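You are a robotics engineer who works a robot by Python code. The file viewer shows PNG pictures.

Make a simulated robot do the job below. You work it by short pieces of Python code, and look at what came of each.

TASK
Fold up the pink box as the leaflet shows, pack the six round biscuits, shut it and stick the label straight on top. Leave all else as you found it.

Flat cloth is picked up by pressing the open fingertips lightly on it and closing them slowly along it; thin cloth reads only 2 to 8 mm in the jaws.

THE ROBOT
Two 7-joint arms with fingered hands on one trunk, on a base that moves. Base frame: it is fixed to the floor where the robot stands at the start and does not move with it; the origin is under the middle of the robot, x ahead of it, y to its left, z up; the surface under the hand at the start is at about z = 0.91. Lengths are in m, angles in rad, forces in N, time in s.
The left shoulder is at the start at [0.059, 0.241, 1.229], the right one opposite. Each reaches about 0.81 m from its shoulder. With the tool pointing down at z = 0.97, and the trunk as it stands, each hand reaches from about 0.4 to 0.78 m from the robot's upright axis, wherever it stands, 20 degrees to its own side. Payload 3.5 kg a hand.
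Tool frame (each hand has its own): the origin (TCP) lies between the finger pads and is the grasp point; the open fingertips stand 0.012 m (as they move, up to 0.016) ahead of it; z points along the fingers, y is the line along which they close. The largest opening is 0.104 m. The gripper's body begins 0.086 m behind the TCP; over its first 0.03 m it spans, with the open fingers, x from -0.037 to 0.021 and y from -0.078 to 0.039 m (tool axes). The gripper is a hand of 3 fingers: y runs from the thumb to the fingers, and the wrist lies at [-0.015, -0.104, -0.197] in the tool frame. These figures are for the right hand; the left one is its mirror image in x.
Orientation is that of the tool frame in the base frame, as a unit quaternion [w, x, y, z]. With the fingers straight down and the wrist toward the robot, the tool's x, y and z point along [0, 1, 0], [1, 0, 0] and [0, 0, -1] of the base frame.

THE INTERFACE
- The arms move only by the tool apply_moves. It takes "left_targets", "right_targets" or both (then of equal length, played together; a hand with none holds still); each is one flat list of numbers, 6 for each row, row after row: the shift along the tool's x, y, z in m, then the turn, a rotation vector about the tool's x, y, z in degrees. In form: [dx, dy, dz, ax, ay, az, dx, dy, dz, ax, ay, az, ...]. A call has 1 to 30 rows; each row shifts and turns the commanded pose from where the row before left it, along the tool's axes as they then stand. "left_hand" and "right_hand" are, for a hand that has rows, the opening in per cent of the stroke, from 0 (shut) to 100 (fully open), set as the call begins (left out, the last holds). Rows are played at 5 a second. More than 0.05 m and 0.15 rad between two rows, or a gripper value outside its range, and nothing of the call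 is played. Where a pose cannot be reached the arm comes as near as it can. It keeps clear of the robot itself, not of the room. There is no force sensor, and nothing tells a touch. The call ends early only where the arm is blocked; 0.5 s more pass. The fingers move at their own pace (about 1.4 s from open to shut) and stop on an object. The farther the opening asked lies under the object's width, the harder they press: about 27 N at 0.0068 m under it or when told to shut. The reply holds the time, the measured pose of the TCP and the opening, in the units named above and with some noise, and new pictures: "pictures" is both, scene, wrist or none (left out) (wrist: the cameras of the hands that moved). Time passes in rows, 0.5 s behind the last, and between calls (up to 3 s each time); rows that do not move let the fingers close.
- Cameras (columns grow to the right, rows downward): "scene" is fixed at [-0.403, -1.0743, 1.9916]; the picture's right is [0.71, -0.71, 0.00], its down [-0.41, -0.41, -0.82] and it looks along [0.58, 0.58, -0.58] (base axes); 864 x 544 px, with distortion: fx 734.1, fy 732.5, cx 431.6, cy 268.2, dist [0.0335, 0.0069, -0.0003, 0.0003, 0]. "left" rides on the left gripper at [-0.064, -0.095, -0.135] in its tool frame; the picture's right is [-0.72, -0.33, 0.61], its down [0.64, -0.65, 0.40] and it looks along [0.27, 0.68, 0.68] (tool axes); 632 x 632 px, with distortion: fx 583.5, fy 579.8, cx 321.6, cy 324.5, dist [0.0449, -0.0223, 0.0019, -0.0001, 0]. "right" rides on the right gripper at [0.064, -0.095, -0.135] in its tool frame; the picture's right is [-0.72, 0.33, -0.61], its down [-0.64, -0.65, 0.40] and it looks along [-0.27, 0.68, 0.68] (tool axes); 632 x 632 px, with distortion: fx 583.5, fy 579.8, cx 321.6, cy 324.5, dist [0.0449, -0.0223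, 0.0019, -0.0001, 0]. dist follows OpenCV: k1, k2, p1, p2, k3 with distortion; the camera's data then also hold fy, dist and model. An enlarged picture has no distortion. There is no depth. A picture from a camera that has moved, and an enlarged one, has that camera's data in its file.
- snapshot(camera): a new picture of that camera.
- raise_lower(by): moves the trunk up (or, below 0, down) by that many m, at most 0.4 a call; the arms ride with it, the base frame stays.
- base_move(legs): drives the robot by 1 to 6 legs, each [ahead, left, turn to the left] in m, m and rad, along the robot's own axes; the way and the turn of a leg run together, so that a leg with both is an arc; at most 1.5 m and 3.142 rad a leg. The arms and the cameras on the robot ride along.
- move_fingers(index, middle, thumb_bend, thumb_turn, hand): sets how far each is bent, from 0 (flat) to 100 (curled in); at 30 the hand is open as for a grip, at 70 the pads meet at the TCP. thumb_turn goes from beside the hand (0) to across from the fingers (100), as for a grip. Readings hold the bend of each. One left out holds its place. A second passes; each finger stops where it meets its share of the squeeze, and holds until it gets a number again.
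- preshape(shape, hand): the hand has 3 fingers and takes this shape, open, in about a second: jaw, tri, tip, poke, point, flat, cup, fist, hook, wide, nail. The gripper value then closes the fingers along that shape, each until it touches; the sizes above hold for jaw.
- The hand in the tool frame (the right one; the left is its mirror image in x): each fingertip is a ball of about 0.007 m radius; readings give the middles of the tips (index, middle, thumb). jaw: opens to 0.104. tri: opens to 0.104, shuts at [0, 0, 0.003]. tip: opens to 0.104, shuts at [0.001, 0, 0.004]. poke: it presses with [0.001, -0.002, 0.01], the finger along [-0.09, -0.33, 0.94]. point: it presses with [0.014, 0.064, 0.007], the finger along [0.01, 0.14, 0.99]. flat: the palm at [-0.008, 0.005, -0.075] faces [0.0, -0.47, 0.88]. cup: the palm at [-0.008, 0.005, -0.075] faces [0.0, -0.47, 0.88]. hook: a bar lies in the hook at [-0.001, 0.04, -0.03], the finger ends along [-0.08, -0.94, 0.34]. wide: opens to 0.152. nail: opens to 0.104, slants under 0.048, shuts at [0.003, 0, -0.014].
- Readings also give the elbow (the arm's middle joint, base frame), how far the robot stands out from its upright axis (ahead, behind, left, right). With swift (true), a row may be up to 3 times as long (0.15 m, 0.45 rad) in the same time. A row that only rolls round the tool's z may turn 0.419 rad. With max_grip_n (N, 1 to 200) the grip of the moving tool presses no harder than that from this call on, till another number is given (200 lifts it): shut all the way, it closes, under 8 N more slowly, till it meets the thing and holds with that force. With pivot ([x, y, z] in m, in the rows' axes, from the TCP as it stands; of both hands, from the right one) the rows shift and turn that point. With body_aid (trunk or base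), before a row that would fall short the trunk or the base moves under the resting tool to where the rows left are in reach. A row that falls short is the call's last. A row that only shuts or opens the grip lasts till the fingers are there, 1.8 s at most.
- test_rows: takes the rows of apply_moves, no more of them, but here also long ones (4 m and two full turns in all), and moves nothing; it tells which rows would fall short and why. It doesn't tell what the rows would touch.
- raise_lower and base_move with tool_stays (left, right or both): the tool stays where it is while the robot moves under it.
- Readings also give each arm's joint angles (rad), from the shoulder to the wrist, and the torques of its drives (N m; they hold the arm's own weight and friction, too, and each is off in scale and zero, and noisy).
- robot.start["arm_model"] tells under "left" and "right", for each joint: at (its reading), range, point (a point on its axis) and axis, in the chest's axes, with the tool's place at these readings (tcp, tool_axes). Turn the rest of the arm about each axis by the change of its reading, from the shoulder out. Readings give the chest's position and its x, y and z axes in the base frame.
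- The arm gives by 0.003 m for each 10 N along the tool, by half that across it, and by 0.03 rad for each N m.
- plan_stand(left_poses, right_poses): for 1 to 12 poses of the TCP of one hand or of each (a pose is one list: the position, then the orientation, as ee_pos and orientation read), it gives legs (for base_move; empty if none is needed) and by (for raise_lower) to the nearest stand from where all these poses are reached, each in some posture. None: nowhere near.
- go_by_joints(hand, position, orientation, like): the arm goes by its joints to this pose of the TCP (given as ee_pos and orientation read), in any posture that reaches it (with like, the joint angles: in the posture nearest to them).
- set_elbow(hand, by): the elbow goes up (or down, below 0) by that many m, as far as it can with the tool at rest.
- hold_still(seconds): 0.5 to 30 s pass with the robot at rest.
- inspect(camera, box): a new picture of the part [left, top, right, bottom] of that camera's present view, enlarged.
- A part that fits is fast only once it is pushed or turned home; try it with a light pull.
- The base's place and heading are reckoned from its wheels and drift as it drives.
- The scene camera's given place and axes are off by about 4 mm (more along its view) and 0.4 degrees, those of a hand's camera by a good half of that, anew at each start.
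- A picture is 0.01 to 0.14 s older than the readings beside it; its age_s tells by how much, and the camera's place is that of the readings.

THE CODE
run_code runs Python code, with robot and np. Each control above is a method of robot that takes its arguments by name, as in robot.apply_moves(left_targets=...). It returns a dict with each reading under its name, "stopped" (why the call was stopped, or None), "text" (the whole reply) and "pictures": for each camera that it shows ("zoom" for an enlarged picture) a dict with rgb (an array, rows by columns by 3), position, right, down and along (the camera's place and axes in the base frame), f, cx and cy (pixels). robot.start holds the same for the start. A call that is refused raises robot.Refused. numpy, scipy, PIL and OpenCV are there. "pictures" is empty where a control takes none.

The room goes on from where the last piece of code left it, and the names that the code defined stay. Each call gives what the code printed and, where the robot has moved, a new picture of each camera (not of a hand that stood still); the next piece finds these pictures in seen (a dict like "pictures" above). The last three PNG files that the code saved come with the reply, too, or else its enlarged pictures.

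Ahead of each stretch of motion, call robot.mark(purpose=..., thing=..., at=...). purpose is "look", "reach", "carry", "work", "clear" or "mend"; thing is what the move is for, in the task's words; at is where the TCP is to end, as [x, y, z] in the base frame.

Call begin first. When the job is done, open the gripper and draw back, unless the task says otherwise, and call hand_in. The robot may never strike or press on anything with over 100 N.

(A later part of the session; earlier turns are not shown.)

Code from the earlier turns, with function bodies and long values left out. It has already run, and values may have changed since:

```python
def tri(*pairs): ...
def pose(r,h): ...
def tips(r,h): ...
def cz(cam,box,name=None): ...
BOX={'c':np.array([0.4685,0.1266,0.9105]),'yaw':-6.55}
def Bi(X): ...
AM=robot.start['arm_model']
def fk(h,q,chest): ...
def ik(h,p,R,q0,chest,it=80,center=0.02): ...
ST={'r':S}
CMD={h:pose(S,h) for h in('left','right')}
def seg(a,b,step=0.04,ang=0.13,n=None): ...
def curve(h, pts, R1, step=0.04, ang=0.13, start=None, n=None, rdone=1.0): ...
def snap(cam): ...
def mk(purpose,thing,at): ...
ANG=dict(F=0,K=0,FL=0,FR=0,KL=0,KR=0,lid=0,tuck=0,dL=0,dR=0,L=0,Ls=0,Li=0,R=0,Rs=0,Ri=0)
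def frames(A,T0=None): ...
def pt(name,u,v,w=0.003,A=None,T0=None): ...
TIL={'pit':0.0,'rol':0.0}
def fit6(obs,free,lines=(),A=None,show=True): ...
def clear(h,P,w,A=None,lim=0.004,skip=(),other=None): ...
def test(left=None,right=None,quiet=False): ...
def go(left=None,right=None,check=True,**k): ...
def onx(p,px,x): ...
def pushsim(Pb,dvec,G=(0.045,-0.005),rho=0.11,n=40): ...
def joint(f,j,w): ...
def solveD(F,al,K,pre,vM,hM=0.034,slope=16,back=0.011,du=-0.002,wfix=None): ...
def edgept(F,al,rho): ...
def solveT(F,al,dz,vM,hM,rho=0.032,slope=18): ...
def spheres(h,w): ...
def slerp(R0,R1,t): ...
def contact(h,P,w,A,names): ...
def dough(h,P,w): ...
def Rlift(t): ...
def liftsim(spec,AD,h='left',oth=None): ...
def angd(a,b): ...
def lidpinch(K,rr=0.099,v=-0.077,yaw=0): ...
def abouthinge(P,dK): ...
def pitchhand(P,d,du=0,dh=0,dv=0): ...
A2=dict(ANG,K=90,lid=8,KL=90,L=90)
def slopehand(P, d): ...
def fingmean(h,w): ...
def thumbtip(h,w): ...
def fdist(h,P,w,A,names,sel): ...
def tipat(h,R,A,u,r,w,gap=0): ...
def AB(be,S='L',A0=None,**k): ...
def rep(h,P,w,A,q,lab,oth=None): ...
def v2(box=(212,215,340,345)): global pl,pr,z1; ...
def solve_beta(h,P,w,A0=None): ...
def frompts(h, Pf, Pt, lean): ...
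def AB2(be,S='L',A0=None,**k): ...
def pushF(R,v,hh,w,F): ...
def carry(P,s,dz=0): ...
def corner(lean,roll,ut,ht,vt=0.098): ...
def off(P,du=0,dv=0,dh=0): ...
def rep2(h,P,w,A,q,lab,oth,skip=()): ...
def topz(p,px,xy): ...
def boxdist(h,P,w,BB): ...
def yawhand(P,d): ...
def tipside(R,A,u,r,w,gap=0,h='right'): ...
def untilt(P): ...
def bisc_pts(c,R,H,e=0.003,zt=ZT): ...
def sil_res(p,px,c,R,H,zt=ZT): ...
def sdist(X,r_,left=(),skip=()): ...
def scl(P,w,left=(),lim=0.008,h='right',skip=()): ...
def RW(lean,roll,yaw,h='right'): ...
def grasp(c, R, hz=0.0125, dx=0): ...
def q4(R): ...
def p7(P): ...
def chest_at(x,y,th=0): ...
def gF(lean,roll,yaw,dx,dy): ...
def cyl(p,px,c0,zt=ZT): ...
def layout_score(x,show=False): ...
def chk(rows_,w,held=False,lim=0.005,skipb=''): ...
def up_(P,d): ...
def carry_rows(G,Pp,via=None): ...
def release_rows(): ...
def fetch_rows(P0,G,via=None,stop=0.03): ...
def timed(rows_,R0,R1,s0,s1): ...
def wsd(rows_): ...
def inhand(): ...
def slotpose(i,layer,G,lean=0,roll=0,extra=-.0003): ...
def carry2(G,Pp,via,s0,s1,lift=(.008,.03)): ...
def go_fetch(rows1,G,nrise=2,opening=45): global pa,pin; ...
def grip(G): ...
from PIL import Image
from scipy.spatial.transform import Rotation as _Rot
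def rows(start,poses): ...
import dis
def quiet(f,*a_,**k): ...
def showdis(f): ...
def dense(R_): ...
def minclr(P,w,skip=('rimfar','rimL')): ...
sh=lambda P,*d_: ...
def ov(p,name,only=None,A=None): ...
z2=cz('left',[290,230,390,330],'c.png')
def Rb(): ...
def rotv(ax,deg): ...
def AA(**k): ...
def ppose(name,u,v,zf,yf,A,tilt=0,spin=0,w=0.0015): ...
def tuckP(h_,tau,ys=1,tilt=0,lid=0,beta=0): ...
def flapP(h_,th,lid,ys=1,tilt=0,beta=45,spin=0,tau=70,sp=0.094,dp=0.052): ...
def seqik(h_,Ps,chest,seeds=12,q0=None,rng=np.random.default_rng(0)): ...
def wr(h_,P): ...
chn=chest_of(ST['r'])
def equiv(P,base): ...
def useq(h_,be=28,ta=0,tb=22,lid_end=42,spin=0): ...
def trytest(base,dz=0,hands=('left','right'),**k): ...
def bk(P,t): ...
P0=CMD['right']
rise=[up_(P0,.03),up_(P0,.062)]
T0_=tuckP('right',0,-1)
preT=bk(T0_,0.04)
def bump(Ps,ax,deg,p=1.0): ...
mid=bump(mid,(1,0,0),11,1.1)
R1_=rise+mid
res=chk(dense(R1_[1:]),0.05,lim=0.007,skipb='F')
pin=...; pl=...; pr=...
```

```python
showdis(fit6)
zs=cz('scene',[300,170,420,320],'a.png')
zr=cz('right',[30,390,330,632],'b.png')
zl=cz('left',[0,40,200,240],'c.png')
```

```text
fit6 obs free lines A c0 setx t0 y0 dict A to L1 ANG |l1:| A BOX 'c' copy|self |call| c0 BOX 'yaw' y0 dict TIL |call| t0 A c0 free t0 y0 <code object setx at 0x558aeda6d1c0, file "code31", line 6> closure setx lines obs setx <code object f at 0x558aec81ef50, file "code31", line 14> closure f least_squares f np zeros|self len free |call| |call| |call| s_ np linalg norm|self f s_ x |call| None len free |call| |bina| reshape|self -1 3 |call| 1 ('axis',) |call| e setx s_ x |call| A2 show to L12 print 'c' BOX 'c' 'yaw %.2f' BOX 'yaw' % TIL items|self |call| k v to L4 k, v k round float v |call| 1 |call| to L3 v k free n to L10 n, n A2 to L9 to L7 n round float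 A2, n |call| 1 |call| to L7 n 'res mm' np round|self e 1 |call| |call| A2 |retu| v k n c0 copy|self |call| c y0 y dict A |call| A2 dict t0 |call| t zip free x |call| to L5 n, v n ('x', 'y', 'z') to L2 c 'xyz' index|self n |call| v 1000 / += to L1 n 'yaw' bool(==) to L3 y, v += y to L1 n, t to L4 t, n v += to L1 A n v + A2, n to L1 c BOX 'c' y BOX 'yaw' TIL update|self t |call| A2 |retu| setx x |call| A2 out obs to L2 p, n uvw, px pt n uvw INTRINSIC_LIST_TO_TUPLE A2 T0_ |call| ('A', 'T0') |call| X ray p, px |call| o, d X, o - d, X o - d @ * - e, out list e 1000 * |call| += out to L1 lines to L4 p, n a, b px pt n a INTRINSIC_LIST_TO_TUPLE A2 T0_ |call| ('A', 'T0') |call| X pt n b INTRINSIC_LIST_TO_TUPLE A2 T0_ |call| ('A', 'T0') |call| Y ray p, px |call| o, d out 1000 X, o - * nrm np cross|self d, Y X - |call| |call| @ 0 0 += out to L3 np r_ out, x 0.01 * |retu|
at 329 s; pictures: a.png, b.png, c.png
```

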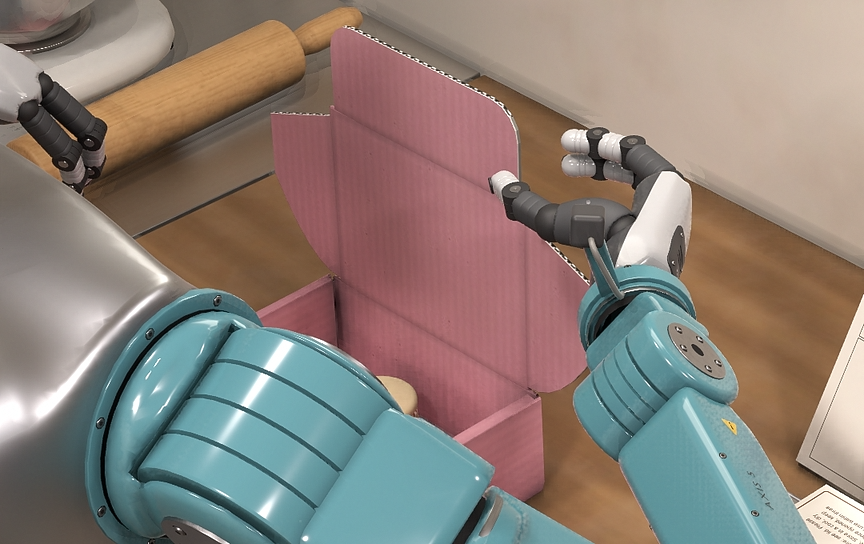

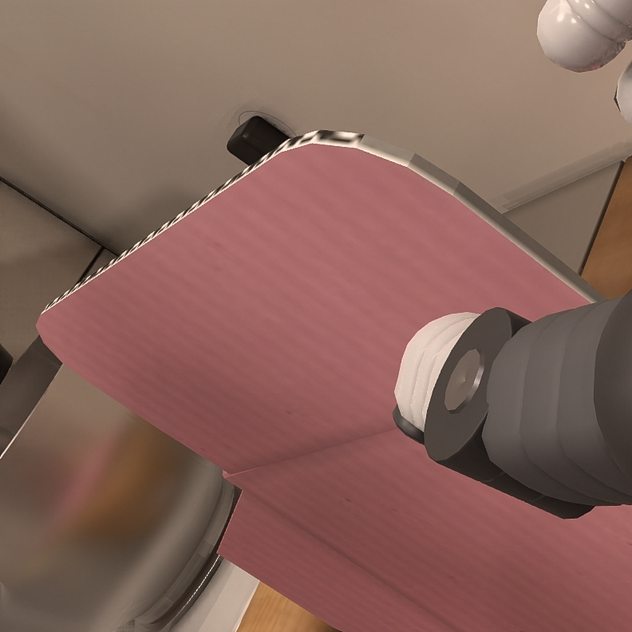

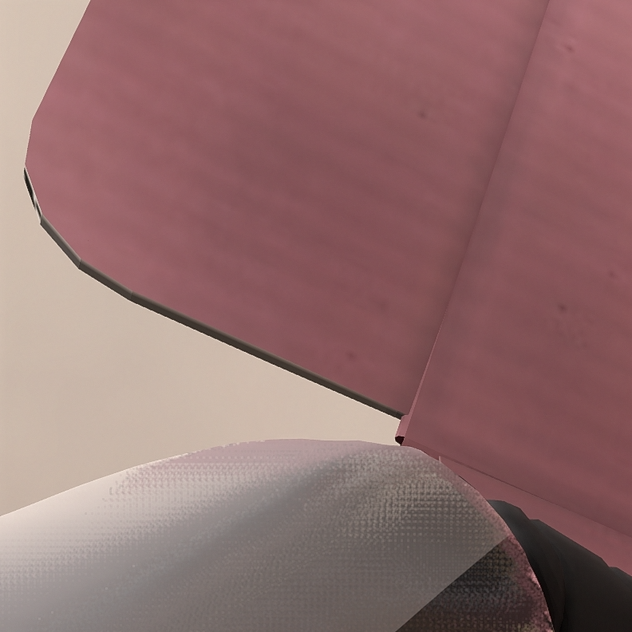

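```python
print('creaseL',tri((zl,(402,438)),(zr,(226,476))),tri((zl,(402,438)),(zr,(226,476)),(zs,(334,107))),pt('lid',.276,.092,.0015))
print('dL corner',tri((zr,(218,552)),(zs,(272,114))),pt('dL',.247,.1555,.003))
zr2=cz('right',[480,480,632,632],'a.png')
print('hingeL',tri((z2,(293,330)),(zs,(332,277)),(pin,(62,100))),pt('K',.1415,.1,.0015))
print(TIL)
obs=[(zl,'lid',(.276,.092,.0015),(402,438)),(zr,'lid',(.276,.092,.0015),(226,476)),(zr,'dL',(.247,.1555,.003),(218,552)),(pr,'dR',(.247,-.1555,.003),(571,541)),
     (z2,'K',(.1415,.1,.0015),(293,330)),(pin,'K',(.1415,.1,.0015),(62,100)),(pl,'L',(-.0703,.175,0),(521,176)),(pl,'L',(-.0703,.1025,0),(622,241)),(pl,'L',(.0703,.1025,0),(425,324))]
lines=[(zr,'tuck',(.344,-.06,.003),(.344,.06,.003),(200,205)),(zr,'tuck',(.344,-.06,.003),(.344,.06,.003),(60,305)),(zl,'tuck',(.344,-.06,.003),(.344,.06,.003),(62,60)),
       (zr,'tuck',(.28,-.087,.003),(.32,-.087,.003),(520,248))]
sv=(BOX['c'].copy(),BOX['yaw'])
A2=fit6(obs,['x','y','z','yaw','K','lid','tuck'],lines)
ov(zr,'b.png',only=['lid','tuck','dL','dR'],A=A2); ov(zs,'c.png',only=['lid','tuck','dL','dR','K','R'],A=A2)
fitB=(BOX['c'].copy(),BOX['yaw']); BOX['c'],BOX['yaw']=sv[0].copy(),sv[1]
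```

```text
creaseL (array([0.5178, 0.1552, 1.1192]), [0.0007, 0.0007]) (array([0.5197, 0.1528, 1.1191]), [0.0012, 0.0026, 0.0024]) [0.5162 0.1528 1.1186]
dL corner (array([0.5132, 0.2091, 1.0938]), [0.0001, 0.0001]) [0.5135 0.2163 1.0897]
hingeL (array([0.5141, 0.1631, 0.9833]), [0.0004, 0.0013, 0.0013]) [0.5126 0.1608 0.9842]
{'pit': 0, 'rol': 0}
Traceback (most recent call last):
  File "code266", line 11, in <module>
    A2=fit6(obs,['x','y','z','yaw','K','lid','tuck'],lines)
  File "code31", line 21, in fit6
    s_=least_squares(f,np.zeros(len(free))); e=np.linalg.norm(f(s_.x)[:-len(free)].reshape(-1,3),axis=1); A2=setx(s_.x)
  File "code31", line 17, in f
    X=pt(n,*uvw,A=A2,T0=T0_()); o,d=ray(p,px); e=(X-o)-d*((X-o)@d); out+=list(e*1000)
                        ~~~^^
TypeError: 'tuple' object is not callable
at 329 s; pictures: a.png
```

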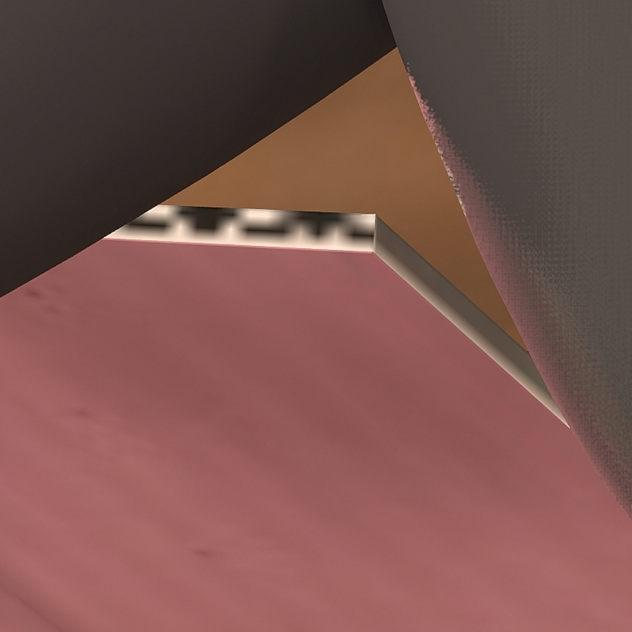

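```python
def T0_():
    return (rotv((0,1,0),TIL['pit'])@rotv((1,0,0),TIL['rol']) if (TIL['pit'] or TIL['rol']) else np.eye(3),np.zeros(3))
BOX['c'],BOX['yaw']=sv[0].copy(),sv[1]
mine=set('sh top pre mid res st s d I P c L_ R_ hov rise obs lines sv bk ov wr ch o best am tgt pp quiet dense bump equiv useq Rb rotv AA SG ppose t0 n z r im i_ k ok x1 x2 zz Gx w m Ps Px RR lean roll yaw dy cands c_ c2 c1 bm ya be ys tl taus i base dz ta bx f nm px du dv dxy z_ z1 z2 zs zr zl pc pl pr col'.split())
import types
def gl(co):
    out=set(i.argval for i in dis.get_instructions(co) if i.opname=='LOAD_GLOBAL')
    for k in co.co_consts:
        if isinstance(k,types.CodeType): out|=gl(k)
    return out
for nm_,f_ in list(globals().items()):
    if isinstance(f_,types.FunctionType) and f_.__code__.co_filename.startswith('code') and int(f_.__code__.co_filename[4:])<222:
        x_=gl(f_.__code__)&mine
        if x_: print(nm_,x_)
A2=fit6(obs,['x','y','z','yaw','K','lid','tuck'],lines)
ov(zr,'b.png',only=['lid','tuck','dL','dR'],A=A2); ov(zs,'c.png',only=['lid','tuck','dL','dR','K','R'],A=A2)
fitB=(BOX['c'].copy(),BOX['yaw']); BOX['c'],BOX['yaw']=sv[0].copy(),sv[1]
```

```text
views {'pr', 'zs', 'pl'}
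show {'ch'}
Rlift {'Rb'}
v2 {'pr', 'z1', 'pl'}
look {'pr', 'z1', 'pl'}
c [0.4428 0.0616 0.9099] yaw 1.05 {'pit': 0.0, 'rol': 0.0} {'K': 87.5, 'lid': 0.1, 'tuck': -0.9} res mm [0.5 1.1 1.2 0.4 0.8 0.5 1.4 0.5 1.4 0.4 0.7 1.  0.2]
at 329 s; pictures: b.png, c.png
```

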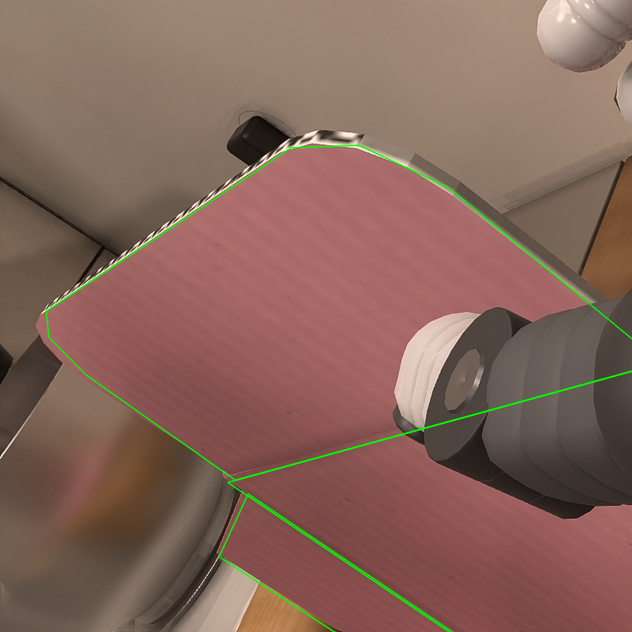

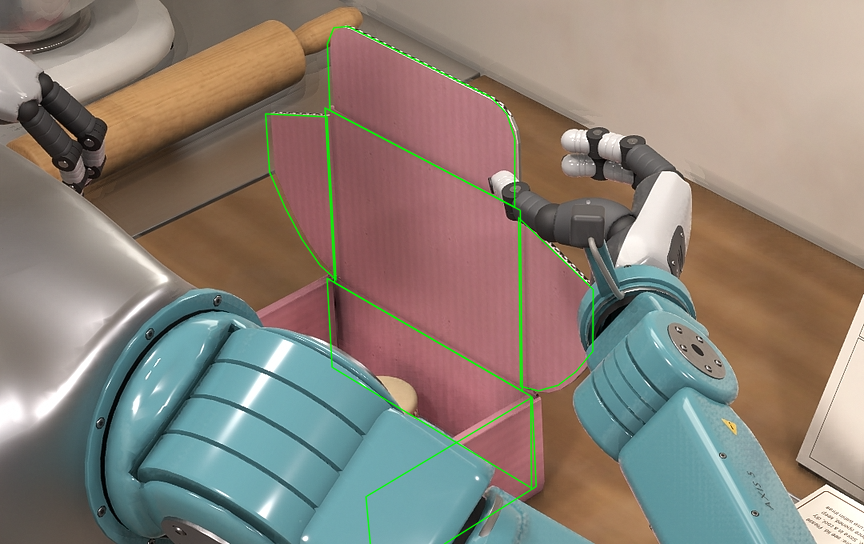

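```python
BOX['c'],BOX['yaw']=fitB[0].copy(),fitB[1]; BOX['c'][2]=0.9097
ANG.update(K=87.5,lid=0.0,tuck=-0.9)
def armclr(h_,q,chest,rad=0.045):
    t_,Rc_,pts_,ax_=fk(h_,np.array(q),chest)
    X_=np.vstack([np.linspace(pts_[i],pts_[i+1],8) for i in range(2,6)])
    o_=sdist(X_,np.full(len(X_),rad))
    k_=min(o_,key=lambda k:o_[k].min()); return k_,round(o_[k_].min()*1000),np.round(pts_[3],2),np.round(pts_[5],2)
print(ST['r']['right_elbow'])
TT=[tuckP('right',ta,-1,tilt=16*min(1,ta/80)) for ta in range(0,121,10)]
q_=np.array(ST['r']['right_joint angles'])
for ta,P_ in zip(range(0,121,10),TT):
    q_,ep,er,pts_=ik('right',P_[0],P_[1],q_,chn,it=20,center=0.0)
    print(ta,np.round(q_,2),armclr('right',q_,chn),scl(P_,0.003,lim=0.04)[1],clear('right',P_,0.003,AA(tuck=ta),lim=0.012,skip=('tuck',)))
```

```text
[0.2883, -0.4947, 1.1085]
0 [ 0.62  0.78 -0.83  2.17  0.13 -0.42  2.4 ] ('disp', 94, array([ 0.31, -0.46,  1.09]), array([ 0.42, -0.21,  1.15]))  
10 [ 0.56  0.76 -0.8   2.13 -0.01 -0.27  2.34] ('disp', 83, array([ 0.3 , -0.46,  1.08]), array([ 0.43, -0.21,  1.13]))  
20 [ 0.51  0.74 -0.76  2.08 -0.13 -0.11  2.27] ('disp', 72, array([ 0.29, -0.46,  1.07]), array([ 0.43, -0.22,  1.12]))  
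30 [ 0.47  0.7  -0.71  2.03 -0.23  0.04  2.19] ('disp', 61, array([ 0.29, -0.45,  1.06]), array([ 0.44, -0.22,  1.1 ]))  
40 [ 0.44  0.67 -0.67  1.97 -0.31  0.19  2.1 ] ('disp', 50, array([ 0.28, -0.44,  1.06]), array([ 0.45, -0.22,  1.09]))  
50 [ 0.43  0.64 -0.64  1.92 -0.38  0.33  2.  ] ('disp', 41, array([ 0.28, -0.44,  1.05]), array([ 0.46, -0.22,  1.09]))  
60 [ 0.43  0.61 -0.61  1.87 -0.44  0.46  1.9 ] ('disp', 35, array([ 0.28, -0.43,  1.05]), array([ 0.47, -0.23,  1.08])) label/wrist 40 
70 [ 0.44  0.59 -0.59  1.82 -0.5   0.57  1.79] ('disp', 31, array([ 0.28, -0.43,  1.05]), array([ 0.48, -0.23,  1.08])) label/wrist 38 
80 [ 0.46  0.58 -0.57  1.79 -0.55  0.67  1.68] ('disp', 29, array([ 0.29, -0.42,  1.05]), array([ 0.49, -0.23,  1.08])) label/wrist 38 
90 [ 0.45  0.54 -0.54  1.74 -0.59  0.77  1.54] ('disp', 23, array([ 0.29, -0.41,  1.04]), array([ 0.5 , -0.23,  1.07])) disp/wrist 36; label/wrist 32 
100 [ 0.46  0.51 -0.52  1.7  -0.63  0.88  1.39] ('disp', 18, array([ 0.29, -0.4 ,  1.04]), array([ 0.5 , -0.23,  1.07])) disp/wrist 32; plate/wrist 39; label/wrist 28 
110 [ 0.47  0.49 -0.5   1.65 -0.67  0.97  1.25] ('disp', 14, array([ 0.29, -0.4 ,  1.04]), array([ 0.51, -0.23,  1.07])) disp/wrist 29; plate/wrist 33; label/wrist 25 
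120 [ 0.49  0.46 -0.48  1.61 -0.71  1.06  1.11] ('disp', 11, array([ 0.3 , -0.39,  1.04]), array([ 0.52, -0.23,  1.07])) disp/cam 26; plate/wrist 29; label/wrist 24
at 329 s; pictures: none, as the robot has not moved
```

```python
TK=lambda ta: tuckP('right',ta,-1,tilt=16*np.clip(ta/80,0,1))
K0=TK(-0.9)
mk('reach','tuck flap of the lid',K0[0])
r=go(right=[bk(K0,.02),bk(K0,.005),K0],rh=28,show=False)
r=go(right=[K0],rh=0,max_grip_n=25)
print(r['right_fingertips'])
mk('work','tuck flap of the lid',TK(120)[0])
r=go(right=[TK(ta) for ta in (3,9,16,24,32,40,48)],rh=0,max_grip_n=25)
print(r['right_fingertips'],r['right_elbow'])
pl=snap('left'); ov(pl,'a.png',only=['lid','tuck','dL','dR','L'],A=AA(tuck=48))
zs=cz('scene',[300,170,420,320]); ov(zs,'b.png',only=['lid','tuck','dL','dR'],A=AA(tuck=48))
```

```text
right p [ 0.5224 -0.0102  1.163 ] dev mm [-1.8  0.7  2.6] deg [ 0.  -0.1  0.3] w 0.0 q [ 0.62  0.78 -0.83  2.17  0.16 -0.43  2.38] tq [11.32, 3.43, 3.79, 3.38, -0.24, 0.34, -0.06]
[[0.0071, 0.0048, 0.0044], [-0.0115, 0.0067, 0.0036], [-0.0007, -0.0059, 0.0025]]
right p [ 0.4877 -0.0098  1.1536] dev mm [-4.4  1.6  5.3] deg [0.6 0.  0.4] w 0.0 q [ 0.44  0.65 -0.65  1.94 -0.32  0.3   1.99] tq [5.21, 7.4, 0.74, -0.23, -0.86, -0.7, -0.68]
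[[0.0052, 0.0094, 0.0047], [-0.0099, 0.0022, 0.002], [0.006, -0.005, 0.0021]] [0.2815, -0.4417, 1.0536]
at 334 s; pictures: scene, right, a.png, b.png
```

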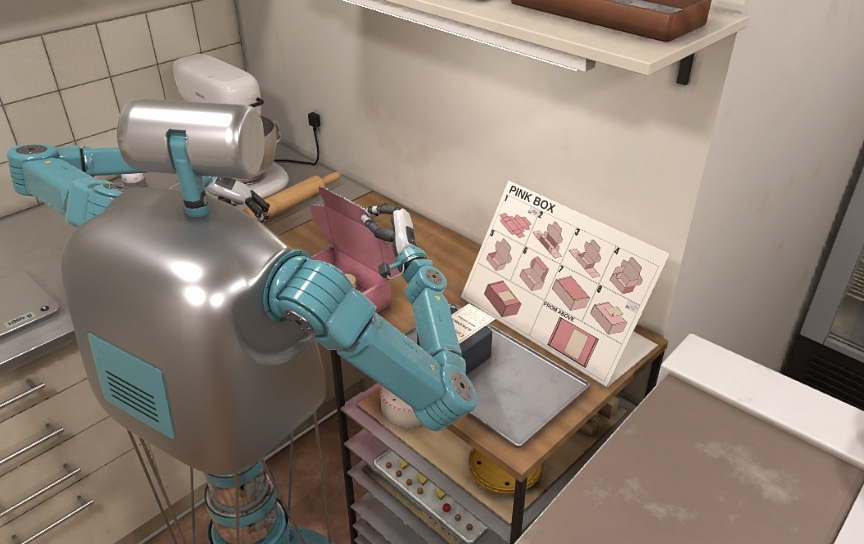

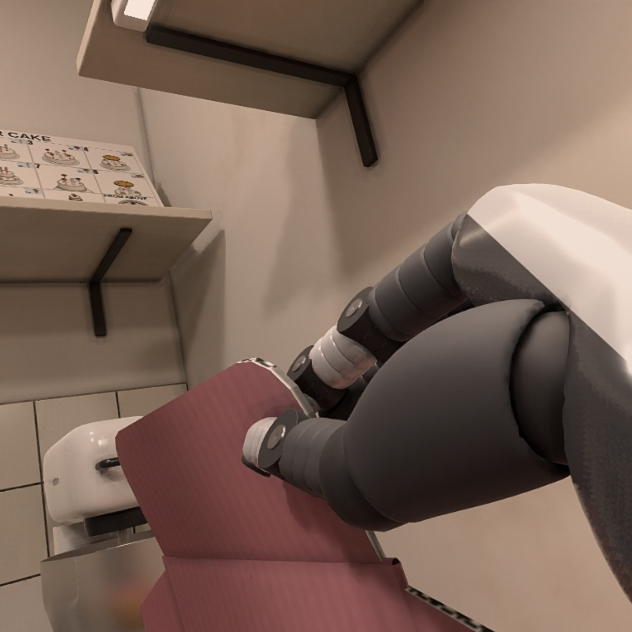

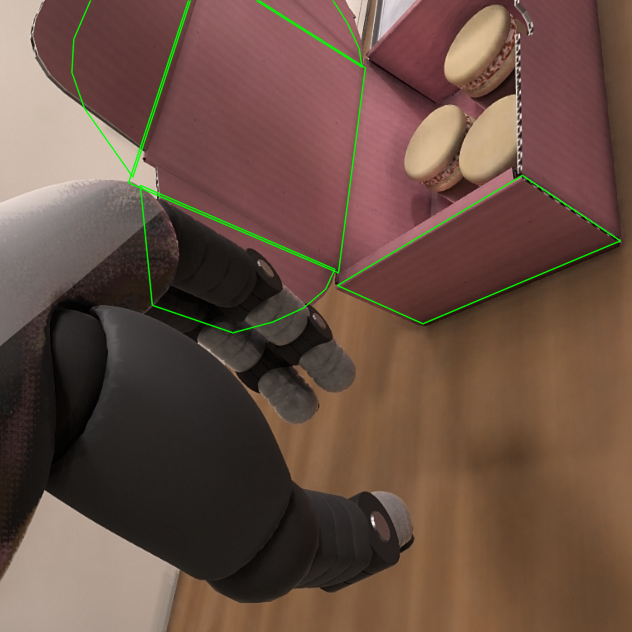

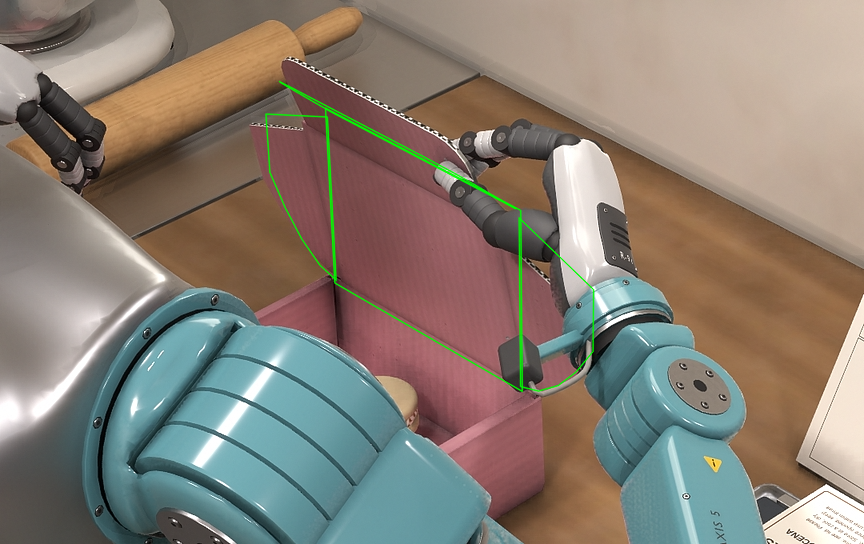

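```python
pr=snap('right')
zl=cz('left',[0,0,220,220],'a.png'); zr=cz('right',[100,330,420,632],'b.png')
```

```text
at 334 s; pictures: a.png, b.png
```

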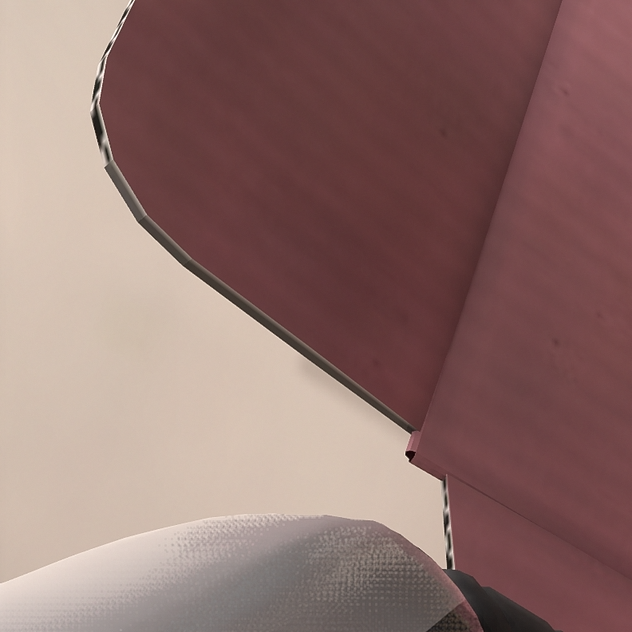

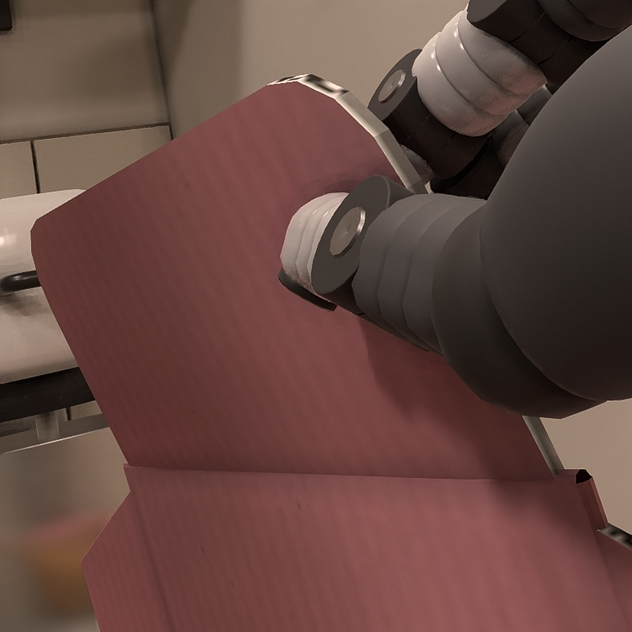

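```python
obs=[(zl,'lid',(.276,.092,.0015),(411,455)),(zr,'lid',(.276,.092,.0015),(124,465)),(zr,'lid',(.276,-.092,.0015),(584,477)),(zr,'dL',(.247,.1555,.003),(82,563)),
     (pl,'L',(-.0703,.175,0),(521,175)),(pl,'L',(-.0703,.1025,0),(621,241)),(pl,'L',(.0703,.1025,0),(424,324))]
lines=[(zr,'tuck',(.344,-.06,.003),(.344,.06,.003),(250,93)),(zr,'tuck',(.344,-.06,.003),(.344,.06,.003),(60,205)),(zl,'tuck',(.344,-.06,.003),(.344,.06,.003),(120,35)),
       (zl,'tuck',(.28,.087,.003),(.32,.087,.003),(190,260))]
A2=fit6(obs,['x','y','yaw','lid','tuck'],lines,A=AA(lid=6,tuck=20))
def inflat(name,X,A):
    Rp,tp=frames(A)[name]; return Rp.T@(Bi(X)-tp)
tp_=tips(ST['r'],'right')
for X_ in tp_: print(np.round(inflat('tuck',X_,A2),4))
pp=pose(ST['r'],'right'); print('TCP',np.round(inflat('tuck',pp[0],A2),4),'cmd',np.round(inflat('tuck',CMD['right'][0],A2),4))
ov(zr,'a.png',only=['lid','tuck','dL','dR'],A=A2)
```

```text
c [0.4422 0.0591 0.9097] yaw 0.86 {'pit': 0.0, 'rol': 0.0} {'lid': 9.2, 'tuck': 11.6} res mm [0.6 1.4 0.9 1.1 0.8 0.2 0.9 0.2 0.4 0.6 0.3]
[ 0.3222 -0.0634 -0.0041]
[ 0.3057 -0.0671 -0.0051]
[ 0.3166 -0.0684  0.0085]
TCP [ 0.3137 -0.0696  0.0011] cmd [ 0.3073 -0.0713 -0.0014]
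at 334 s; pictures: a.png
```

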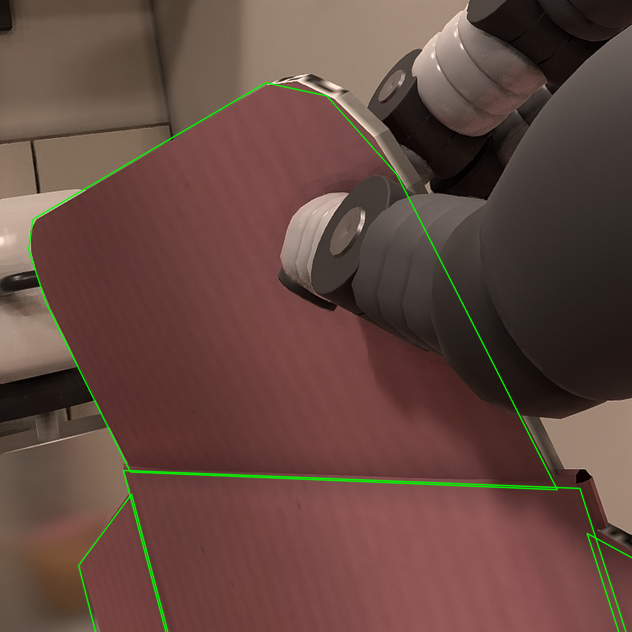

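```python
def TK2(ta,lid=5.0,lead=0,rad=0.0395,tl=None):
    P_=ppose('tuck',0.276+rad,-0.0690,(0,1,0),(0,0,-1),AA(tuck=ta,lid=lid),16*np.clip((ta+lid+lead)/80,0,1) if tl is None else tl)
    ax=Rb()@np.array([0,-1,0]); c_=P_[0]+P_[1]@np.array([0,0,.003]); R2=rotv(ax,lead)@P_[1]
    return (c_-R2@np.array([0,0,.003]),R2)
seqT=[(36,7,9),(44,6,7),(52,5,6),(60,5,5),(68,5,5),(75,5,5)]
print(CMD['right'][0])
TT=[TK2(*x) for x in seqT]
q_=np.array(ST['r']['right_joint angles']); prev=CMD['right']
for x,P_ in zip(seqT,TT):
    q_,ep,er,pts_=ik('right',P_[0],P_[1],q_,chn,it=20,center=0.0)
    print(x,P_[0],'%.1f'%np.degrees(_Rot.from_matrix(prev[1].T@P_[1]).magnitude()),armclr('right',q_,chn)); prev=P_
r=go(right=TT,rh=0,max_grip_n=25)
print(r['right_fingertips'],r['right_elbow'])
pl=snap('left'); ov(pl,'a.png',only=['lid','tuck','dL','dR','L'],A=AA(tuck=75,lid=5))
zs=cz('scene',[300,170,420,320]); ov(zs,'b.png',only=['lid','tuck','dL','dR'],A=AA(tuck=75,lid=5))
```

```text
[ 0.4921 -0.0114  1.1483]
(36, 7, 9) [ 0.4791 -0.0123  1.1487] 4.1 ('disp', 45, array([ 0.28, -0.44,  1.05]), array([ 0.45, -0.23,  1.09]))
(44, 6, 7) [ 0.4779 -0.0123  1.1455] 5.1 ('disp', 41, array([ 0.28, -0.44,  1.05]), array([ 0.46, -0.23,  1.09]))
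(52, 5, 6) [ 0.4772 -0.0123  1.142 ] 6.1 ('disp', 38, array([ 0.28, -0.44,  1.05]), array([ 0.46, -0.23,  1.08]))
(60, 5, 5) [ 0.4743 -0.0123  1.1374] 7.1 ('disp', 36, array([ 0.28, -0.43,  1.05]), array([ 0.47, -0.23,  1.08]))
(68, 5, 5) [ 0.472  -0.0123  1.1325] 8.2 ('disp', 34, array([ 0.29, -0.43,  1.05]), array([ 0.48, -0.23,  1.08]))
(75, 5, 5) [ 0.4706 -0.0124  1.1279] 7.0 ('disp', 31, array([ 0.28, -0.43,  1.05]), array([ 0.48, -0.23,  1.08]))
right p [ 0.4676 -0.0112  1.1301] dev mm [-3.   1.2  2.2] deg [ 0.5 -0.2  0. ] w 0.0 q [ 0.43  0.58 -0.57  1.82 -0.56  0.69  1.59] tq [9.25, 5.63, 2.33, 2.34, -0.18, -0.22, -0.03]
[[0.0074, 0.0061, 0.0043], [-0.0111, 0.0045, 0.0026], [0.0034, -0.0071, 0.0034]] [0.2838, -0.4227, 1.0436]
at 335 s; pictures: scene, right, a.png, b.png
```

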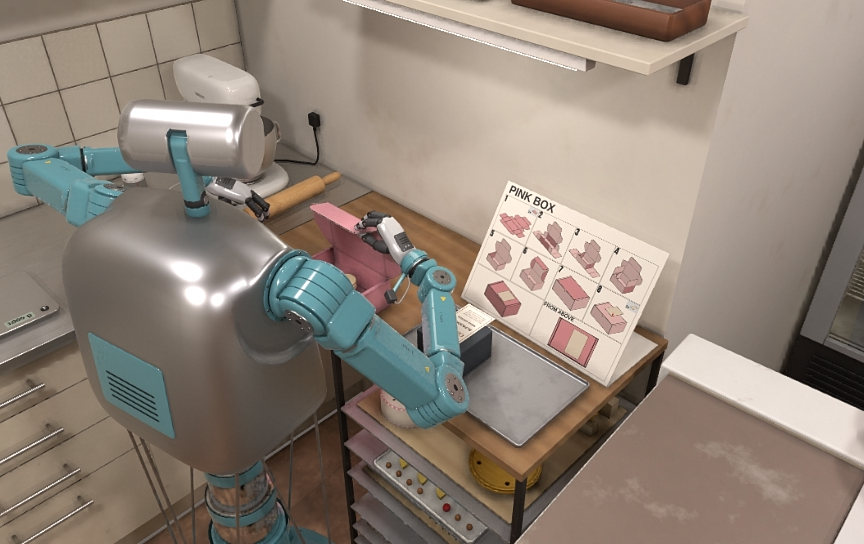

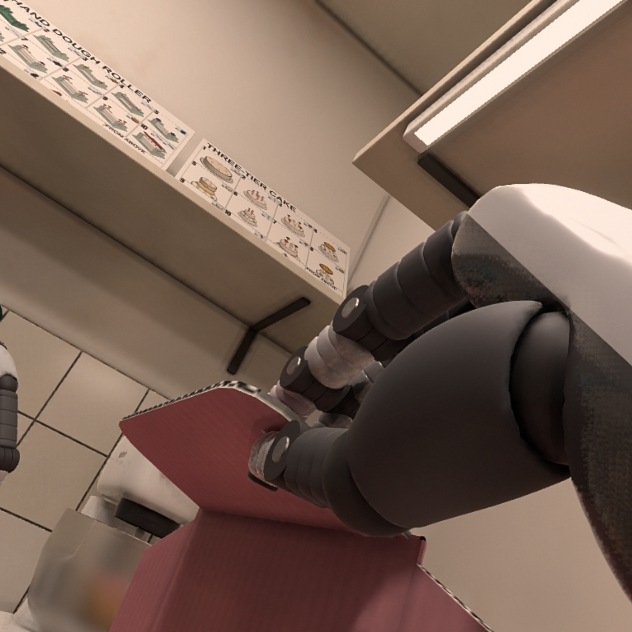

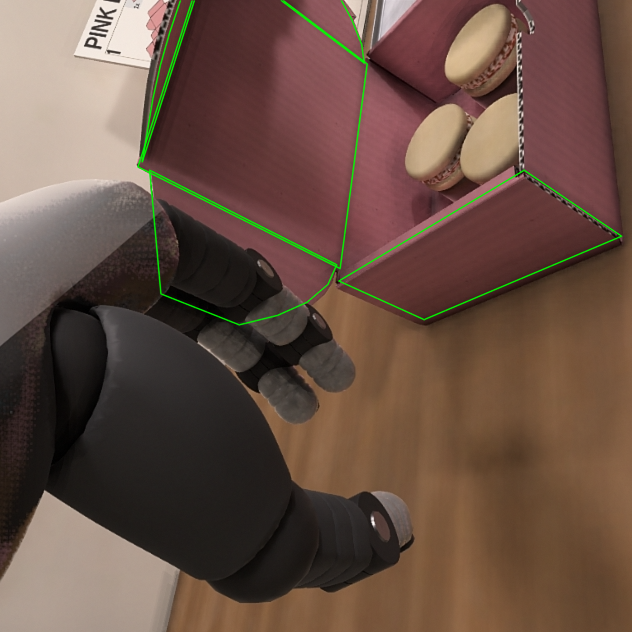

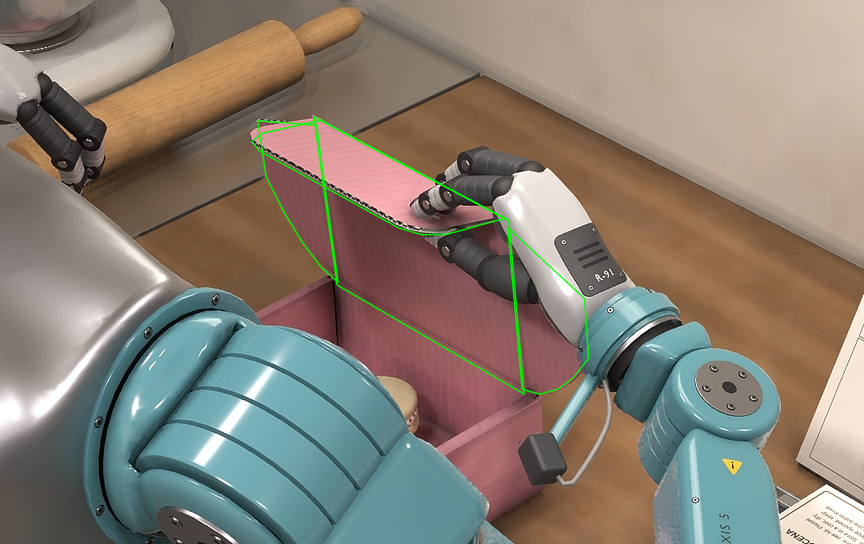

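```python
BOX['c'][:2]=fitB[0][:2]-np.array([0,0.0005]); BOX['yaw']=1.0
for tl,lead in [(16,3),(21,0)]:
    q_=np.array(ST['r']['right_joint angles'])
    for ta in (84,92,100,108,115,122):
        P_=TK2(ta,6,lead,tl=16+(tl-16)*min(1,(ta-75)/30))
        q_,ep,er,pts_=ik('right',P_[0],P_[1],q_,chn,it=20,center=0.0)
        print(tl,ta,P_[0],armclr('right',q_,chn),scl(P_,0.003,lim=0.04)[1],clear('right',P_,0.003,AA(tuck=ta,lid=6),lim=0.012,skip=('tuck',)))
```

```text
16 84 [ 0.4681 -0.0103  1.1209] ('disp', 25, array([ 0.28, -0.42,  1.04]), array([ 0.49, -0.23,  1.07])) disp/wrist 36; label/wrist 33 
16 92 [ 0.4681 -0.0103  1.1154] ('disp', 21, array([ 0.28, -0.41,  1.04]), array([ 0.49, -0.23,  1.07])) disp/wrist 33; label/wrist 30 
16 100 [ 0.4689 -0.0103  1.11  ] ('disp', 18, array([ 0.29, -0.4 ,  1.04]), array([ 0.5 , -0.23,  1.07])) disp/wrist 31; label/wrist 28 
16 108 [ 0.4704 -0.0103  1.1047] ('disp', 16, array([ 0.29, -0.4 ,  1.04]), array([ 0.51, -0.23,  1.07])) disp/wrist 30; plate/wrist 37; label/wrist 27 
16 115 [ 0.4724 -0.0102  1.1002] ('disp', 15, array([ 0.29, -0.4 ,  1.04]), array([ 0.51, -0.23,  1.07])) disp/cam 26; plate/wrist 35; label/wrist 26 
16 122 [ 0.4749 -0.0102  1.0961] ('disp', 14, array([ 0.29, -0.39,  1.04]), array([ 0.52, -0.23,  1.07])) disp/cam 22; plate/wrist 33; label/wrist 27 
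21 84 [ 0.4681 -0.0103  1.121 ] ('disp', 30, array([ 0.29, -0.42,  1.04]), array([ 0.49, -0.23,  1.08])) label/wrist 38 
21 92 [ 0.4681 -0.0103  1.1156] ('disp', 30, array([ 0.29, -0.42,  1.05]), array([ 0.49, -0.23,  1.08])) label/wrist 39 
21 100 [ 0.4689 -0.0102  1.1102] ('disp', 31, array([ 0.29, -0.42,  1.05]), array([ 0.49, -0.23,  1.08]))  
21 108 [ 0.4704 -0.0102  1.1049] ('disp', 31, array([ 0.29, -0.42,  1.05]), array([ 0.5 , -0.23,  1.09]))  
21 115 [ 0.4723 -0.0102  1.1005] ('disp', 28, array([ 0.29, -0.41,  1.04]), array([ 0.5 , -0.23,  1.08])) disp/cam 33 
21 122 [ 0.4748 -0.0101  1.0963] ('disp', 26, array([ 0.29, -0.41,  1.04]), array([ 0.51, -0.23,  1.08])) disp/cam 27
at 335 s; pictures: none, as the robot has not moved
```

```python
TT=[TK2(ta,6,3-3*min(1,(ta-75)/30),tl=16+5*min(1,(ta-75)/30)) for ta in (83,91,99,107,115,122)]
r=go(right=TT,rh=0,max_grip_n=25)
print(r['right_fingertips'],r['right_elbow'])
pl=snap('left'); ov(pl,'a.png',only=['lid','tuck','dL','dR','L'],A=AA(tuck=122,lid=6))
zs=cz('scene',[300,170,500,370]); ov(zs,'b.png',only=['lid','tuck','dL','dR'],A=AA(tuck=122,lid=6))
```

```text
right p [ 0.4725 -0.0102  1.0977] dev mm [-2.3 -0.1  1.4] deg [ 0.5 -0.3  0.3] w 0.0 q [ 0.48  0.54 -0.54  1.72 -0.77  0.97  1.03] tq [11.01, 3.42, 1.89, 2.72, -0.05, -0.26, 0.0]
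[[0.0059, 0.0036, 0.004], [-0.0111, 0.0045, 0.0026], [0.0004, -0.0085, 0.0026]] [0.2945, -0.408, 1.0457]
at 337 s; pictures: scene, right, a.png, b.png
```

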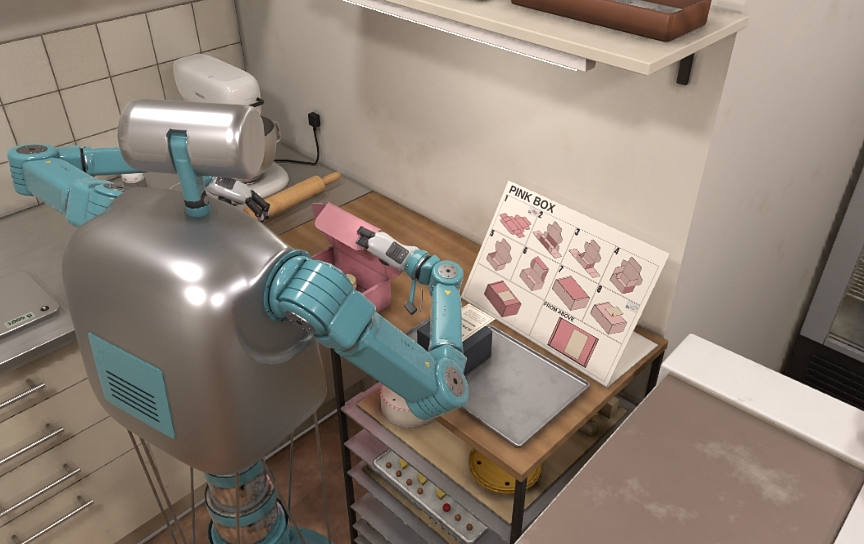

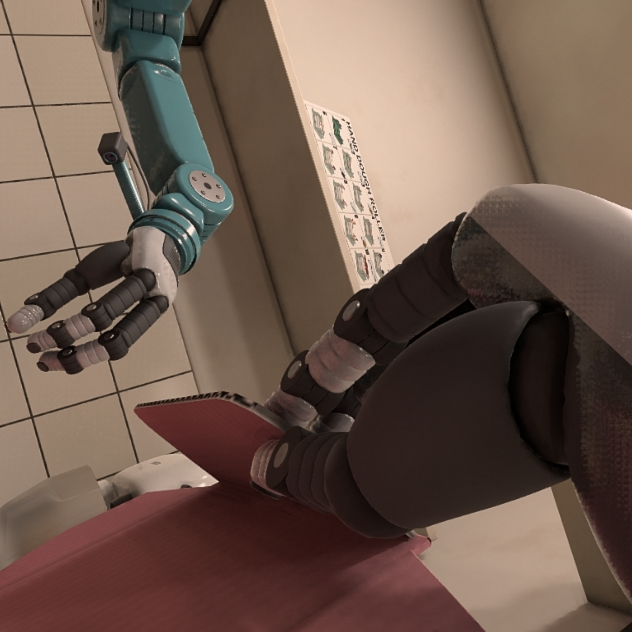

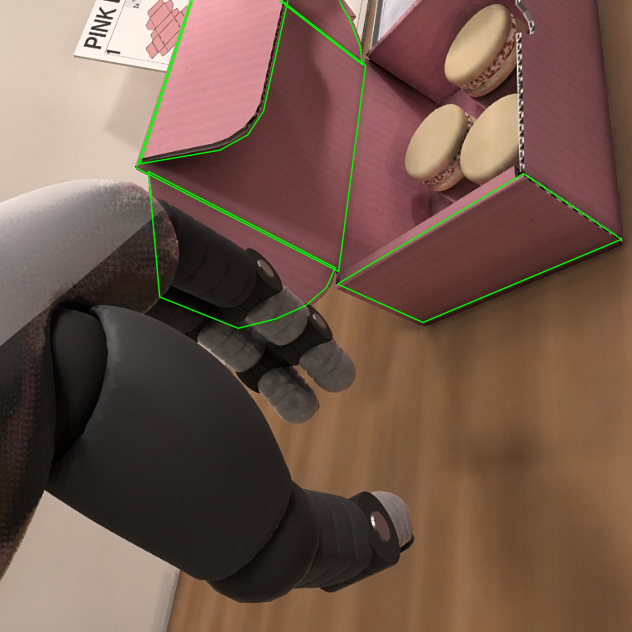

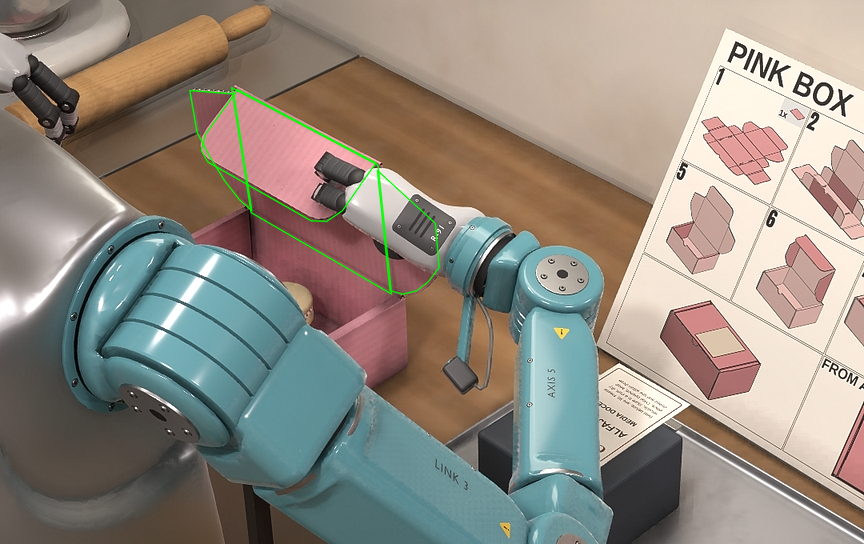

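```python
for w_ in (0.02,0.03):
    print(w_,[clear('right',TK2(ta,6,0,tl=21),w_,AA(tuck=ta,lid=6),lim=0.015,skip=('tuck',)) for ta in (122,114,106)])
REL=[TK2(ta,6,0,tl=21-6*(122-ta)/46) for ta in (114,106,98,90,82,75)]
e_=REL[-1]
OUT=[(e_[0]+np.array([-0.002,-0.028,0.004]),e_[1]@rotv((0,0,1),6)),(e_[0]+np.array([-0.004,-0.06,0.012]),e_[1]@rotv((0,0,1),14)),(e_[0]+np.array([-0.004,-0.09,0.025]),e_[1]@rotv((0,0,1),22))]
print(e_[1],OUT[-1][1])
def chain(h_,Ps,q,chest,start=None,step=0.03,ang=0.1):
    lo,hi=np.array(AM[h_]['rng']).T; q=np.array(q,float); qs=[]; e=0; prev=start
    for P_ in Ps:
        for S_ in (seg(prev,P_,step,ang) if prev is not None else [P_]):
            q,ep,er,pts_=ik(h_,S_[0],S_[1],q,chest,it=6,center=0.0); e=max(e,ep+0.1*er)
        prev=P_; qs.append(q)
    qs=np.array(qs); mg=np.minimum(qs-lo,hi-qs)
    return qs,e,mg.min(),np.unravel_index(mg.argmin(),mg.shape)
def fkP(h_,q,chest):
    t_,Rc_,pts_,ax_=fk(h_,np.array(q),chest); return (t_,Rc_)
qR=chain('right',REL+OUT,ST['r']['right_joint angles'],chn,CMD['right'])[0][-1]; qL=np.array(ST['r']['left_joint angles'])
def chest_for(x,y,th,dz=0):
    M=rotv((0,0,1),np.degrees(th-0.215)); return (M@(chn[0]-np.array([0.039,-0.0709,0]))+np.array([x,y,dz]),M@chn[1])
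def useq(h_,be=28,ta=-10,tb=24,lid0=4,lid_end=45):
    Ps=[flapP(h_,th,lid0,-1,tilt=ta+(tb-ta)*np.clip((th-30)/62,0,1),beta=be) for th in (0,22,45,68,92)]
    Ps+=[flapP(h_,92,lid0+(lid_end-lid0)*f,-1,tilt=tb,beta=be) for f in (.25,.5,.75,1)]
    return Ps
for bx in (0.0,-0.04,-0.07):
  for dz in (0,0.06,0.12):
    ch_=chest_for(bx,0.06,0.0,dz); s_=''
    for h_,q_ in (('left',qL),('right',qR)):
        qs,e,m,ij=chain(h_,[bk(useq(h_)[0],.05)]+useq(h_),q_,ch_,fkP(h_,q_,ch_))
        s_+=' | %s e %.3f m %.2f %s q0 %s qe %s'%(h_[0],e,m,tuple(int(x) for x in ij),np.round(qs[1],1),np.round(qs[-1],1))
    print(bx,dz,s_)
```

```text
0.02 ['lid/tIP 14; dR/tIP 14', '', '']
0.03 ['lid/tIP 12; dR/tIP 12', '', '']
[[-0.9798  0.1882 -0.068 ]
 [-0.0171  0.2599  0.9655]
 [ 0.1994  0.9471 -0.2515]] [[-0.8379  0.5415 -0.068 ]
 [ 0.0815  0.2474  0.9655]
 [ 0.5396  0.8035 -0.2515]]
0.0 0  | l e 0.027 m 0.00 (5, 5) q0 [ 1.2  1.  -1.2  2.2  0.6 -1.   1.5] qe [ 0.3  0.4 -1.2  2.3 -0.9 -1.7  2.7] | r e 0.022 m 0.00 (5, 5) q0 [ 1.6  1.  -1.7  2.1  0.6 -0.8  1.8] qe [ 0.4  0.4 -1.2  2.3 -0.8 -1.7  2.8]
0.0 0.06  | l e 0.009 m 0.00 (5, 5) q0 [ 1.   1.  -1.2  2.1  0.5 -0.9  1.5] qe [ 0.4  0.4 -1.4  2.1 -0.9 -1.7  3. ] | r e 0.005 m 0.00 (6, 5) q0 [ 1.4  1.  -1.7  2.1  0.4 -0.8  1.8] qe [ 0.4  0.4 -1.4  2.1 -0.8 -1.7  3. ]
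0.0 0.12  | l e 0.000 m 0.00 (5, 5) q0 [ 0.8  0.9 -1.1  2.   0.3 -0.8  1.5] qe [ 0.1  0.3 -1.1  1.9 -1.1 -1.4  3. ] | r e 0.000 m 0.00 (7, 6) q0 [ 1.2  0.9 -1.6  2.   0.3 -0.7  1.8] qe [ 0.1  0.3 -1.1  1.9 -1.1 -1.4  3. ]
-0.04 0  | l e 0.009 m 0.00 (6, 5) q0 [ 1.2  0.9 -1.2  2.   0.7 -1.   1.4] qe [ 0.6  0.4 -1.3  2.2 -0.7 -1.8  2.9] | r e 0.004 m 0.00 (6, 5) q0 [ 1.8  0.9 -2.   2.   0.6 -0.7  1.8] qe [ 0.7  0.5 -1.5  2.2 -0.6 -1.9  3. ]
-0.04 0.06  | l e 0.000 m 0.00 (7, 6) q0 [ 1.   0.9 -1.2  1.9  0.5 -0.9  1.4] qe [ 0.4  0.4 -1.3  2.  -0.8 -1.7  3. ] | r e 0.000 m 0.00 (5, 6) q0 [ 1.6  0.9 -1.9  1.9  0.5 -0.6  1.9] qe [ 0.5  0.4 -1.3  2.  -0.7 -1.6  3. ]
-0.04 0.12  | l e 0.000 m 0.00 (9, 6) q0 [ 0.9  0.8 -1.1  1.8  0.4 -0.8  1.4] qe [ 0.2  0.3 -1.   1.8 -1.  -1.3  3. ] | r e 0.000 m 0.00 (6, 6) q0 [ 1.3  0.8 -1.8  1.8  0.3 -0.6  1.9] qe [ 0.2  0.3 -1.1  1.8 -1.  -1.3  3. ]
-0.07 0  | l e 0.000 m 0.00 (5, 5) q0 [ 1.2  0.9 -1.2  1.9  0.7 -0.9  1.3] qe [ 0.7  0.5 -1.4  2.1 -0.5 -1.8  3. ] | r e 0.000 m 0.00 (8, 6) q0 [ 2.   0.8 -2.2  1.8  0.7 -0.5  1.9] qe [ 0.7  0.5 -1.4  2.1 -0.5 -1.8  3. ]
-0.07 0.06  | l e 0.000 m 0.00 (5, 5) q0 [ 1.1  0.8 -1.2  1.8  0.6 -0.8  1.3] qe [ 0.5  0.4 -1.3  1.9 -0.7 -1.6  3. ] | r e 0.000 m 0.00 (5, 6) q0 [ 1.7  0.8 -2.   1.8  0.5 -0.5  2. ] qe [ 0.5  0.4 -1.3  1.9 -0.7 -1.6  3. ]
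-0.07 0.12  | l e 0.000 m 0.00 (9, 6) q0 [ 0.9  0.8 -1.1  1.7  0.5 -0.7  1.3] qe [ 0.2  0.3 -1.   1.7 -0.9 -1.3  3. ] | r e 0.000 m 0.00 (7, 6) q0 [ 1.5  0.8 -1.9  1.7  0.3 -0.5  2. ] qe [ 0.3  0.3 -1.   1.7 -0.9 -1.3  3. ]
at 337 s; pictures: none, as the robot has not moved
```

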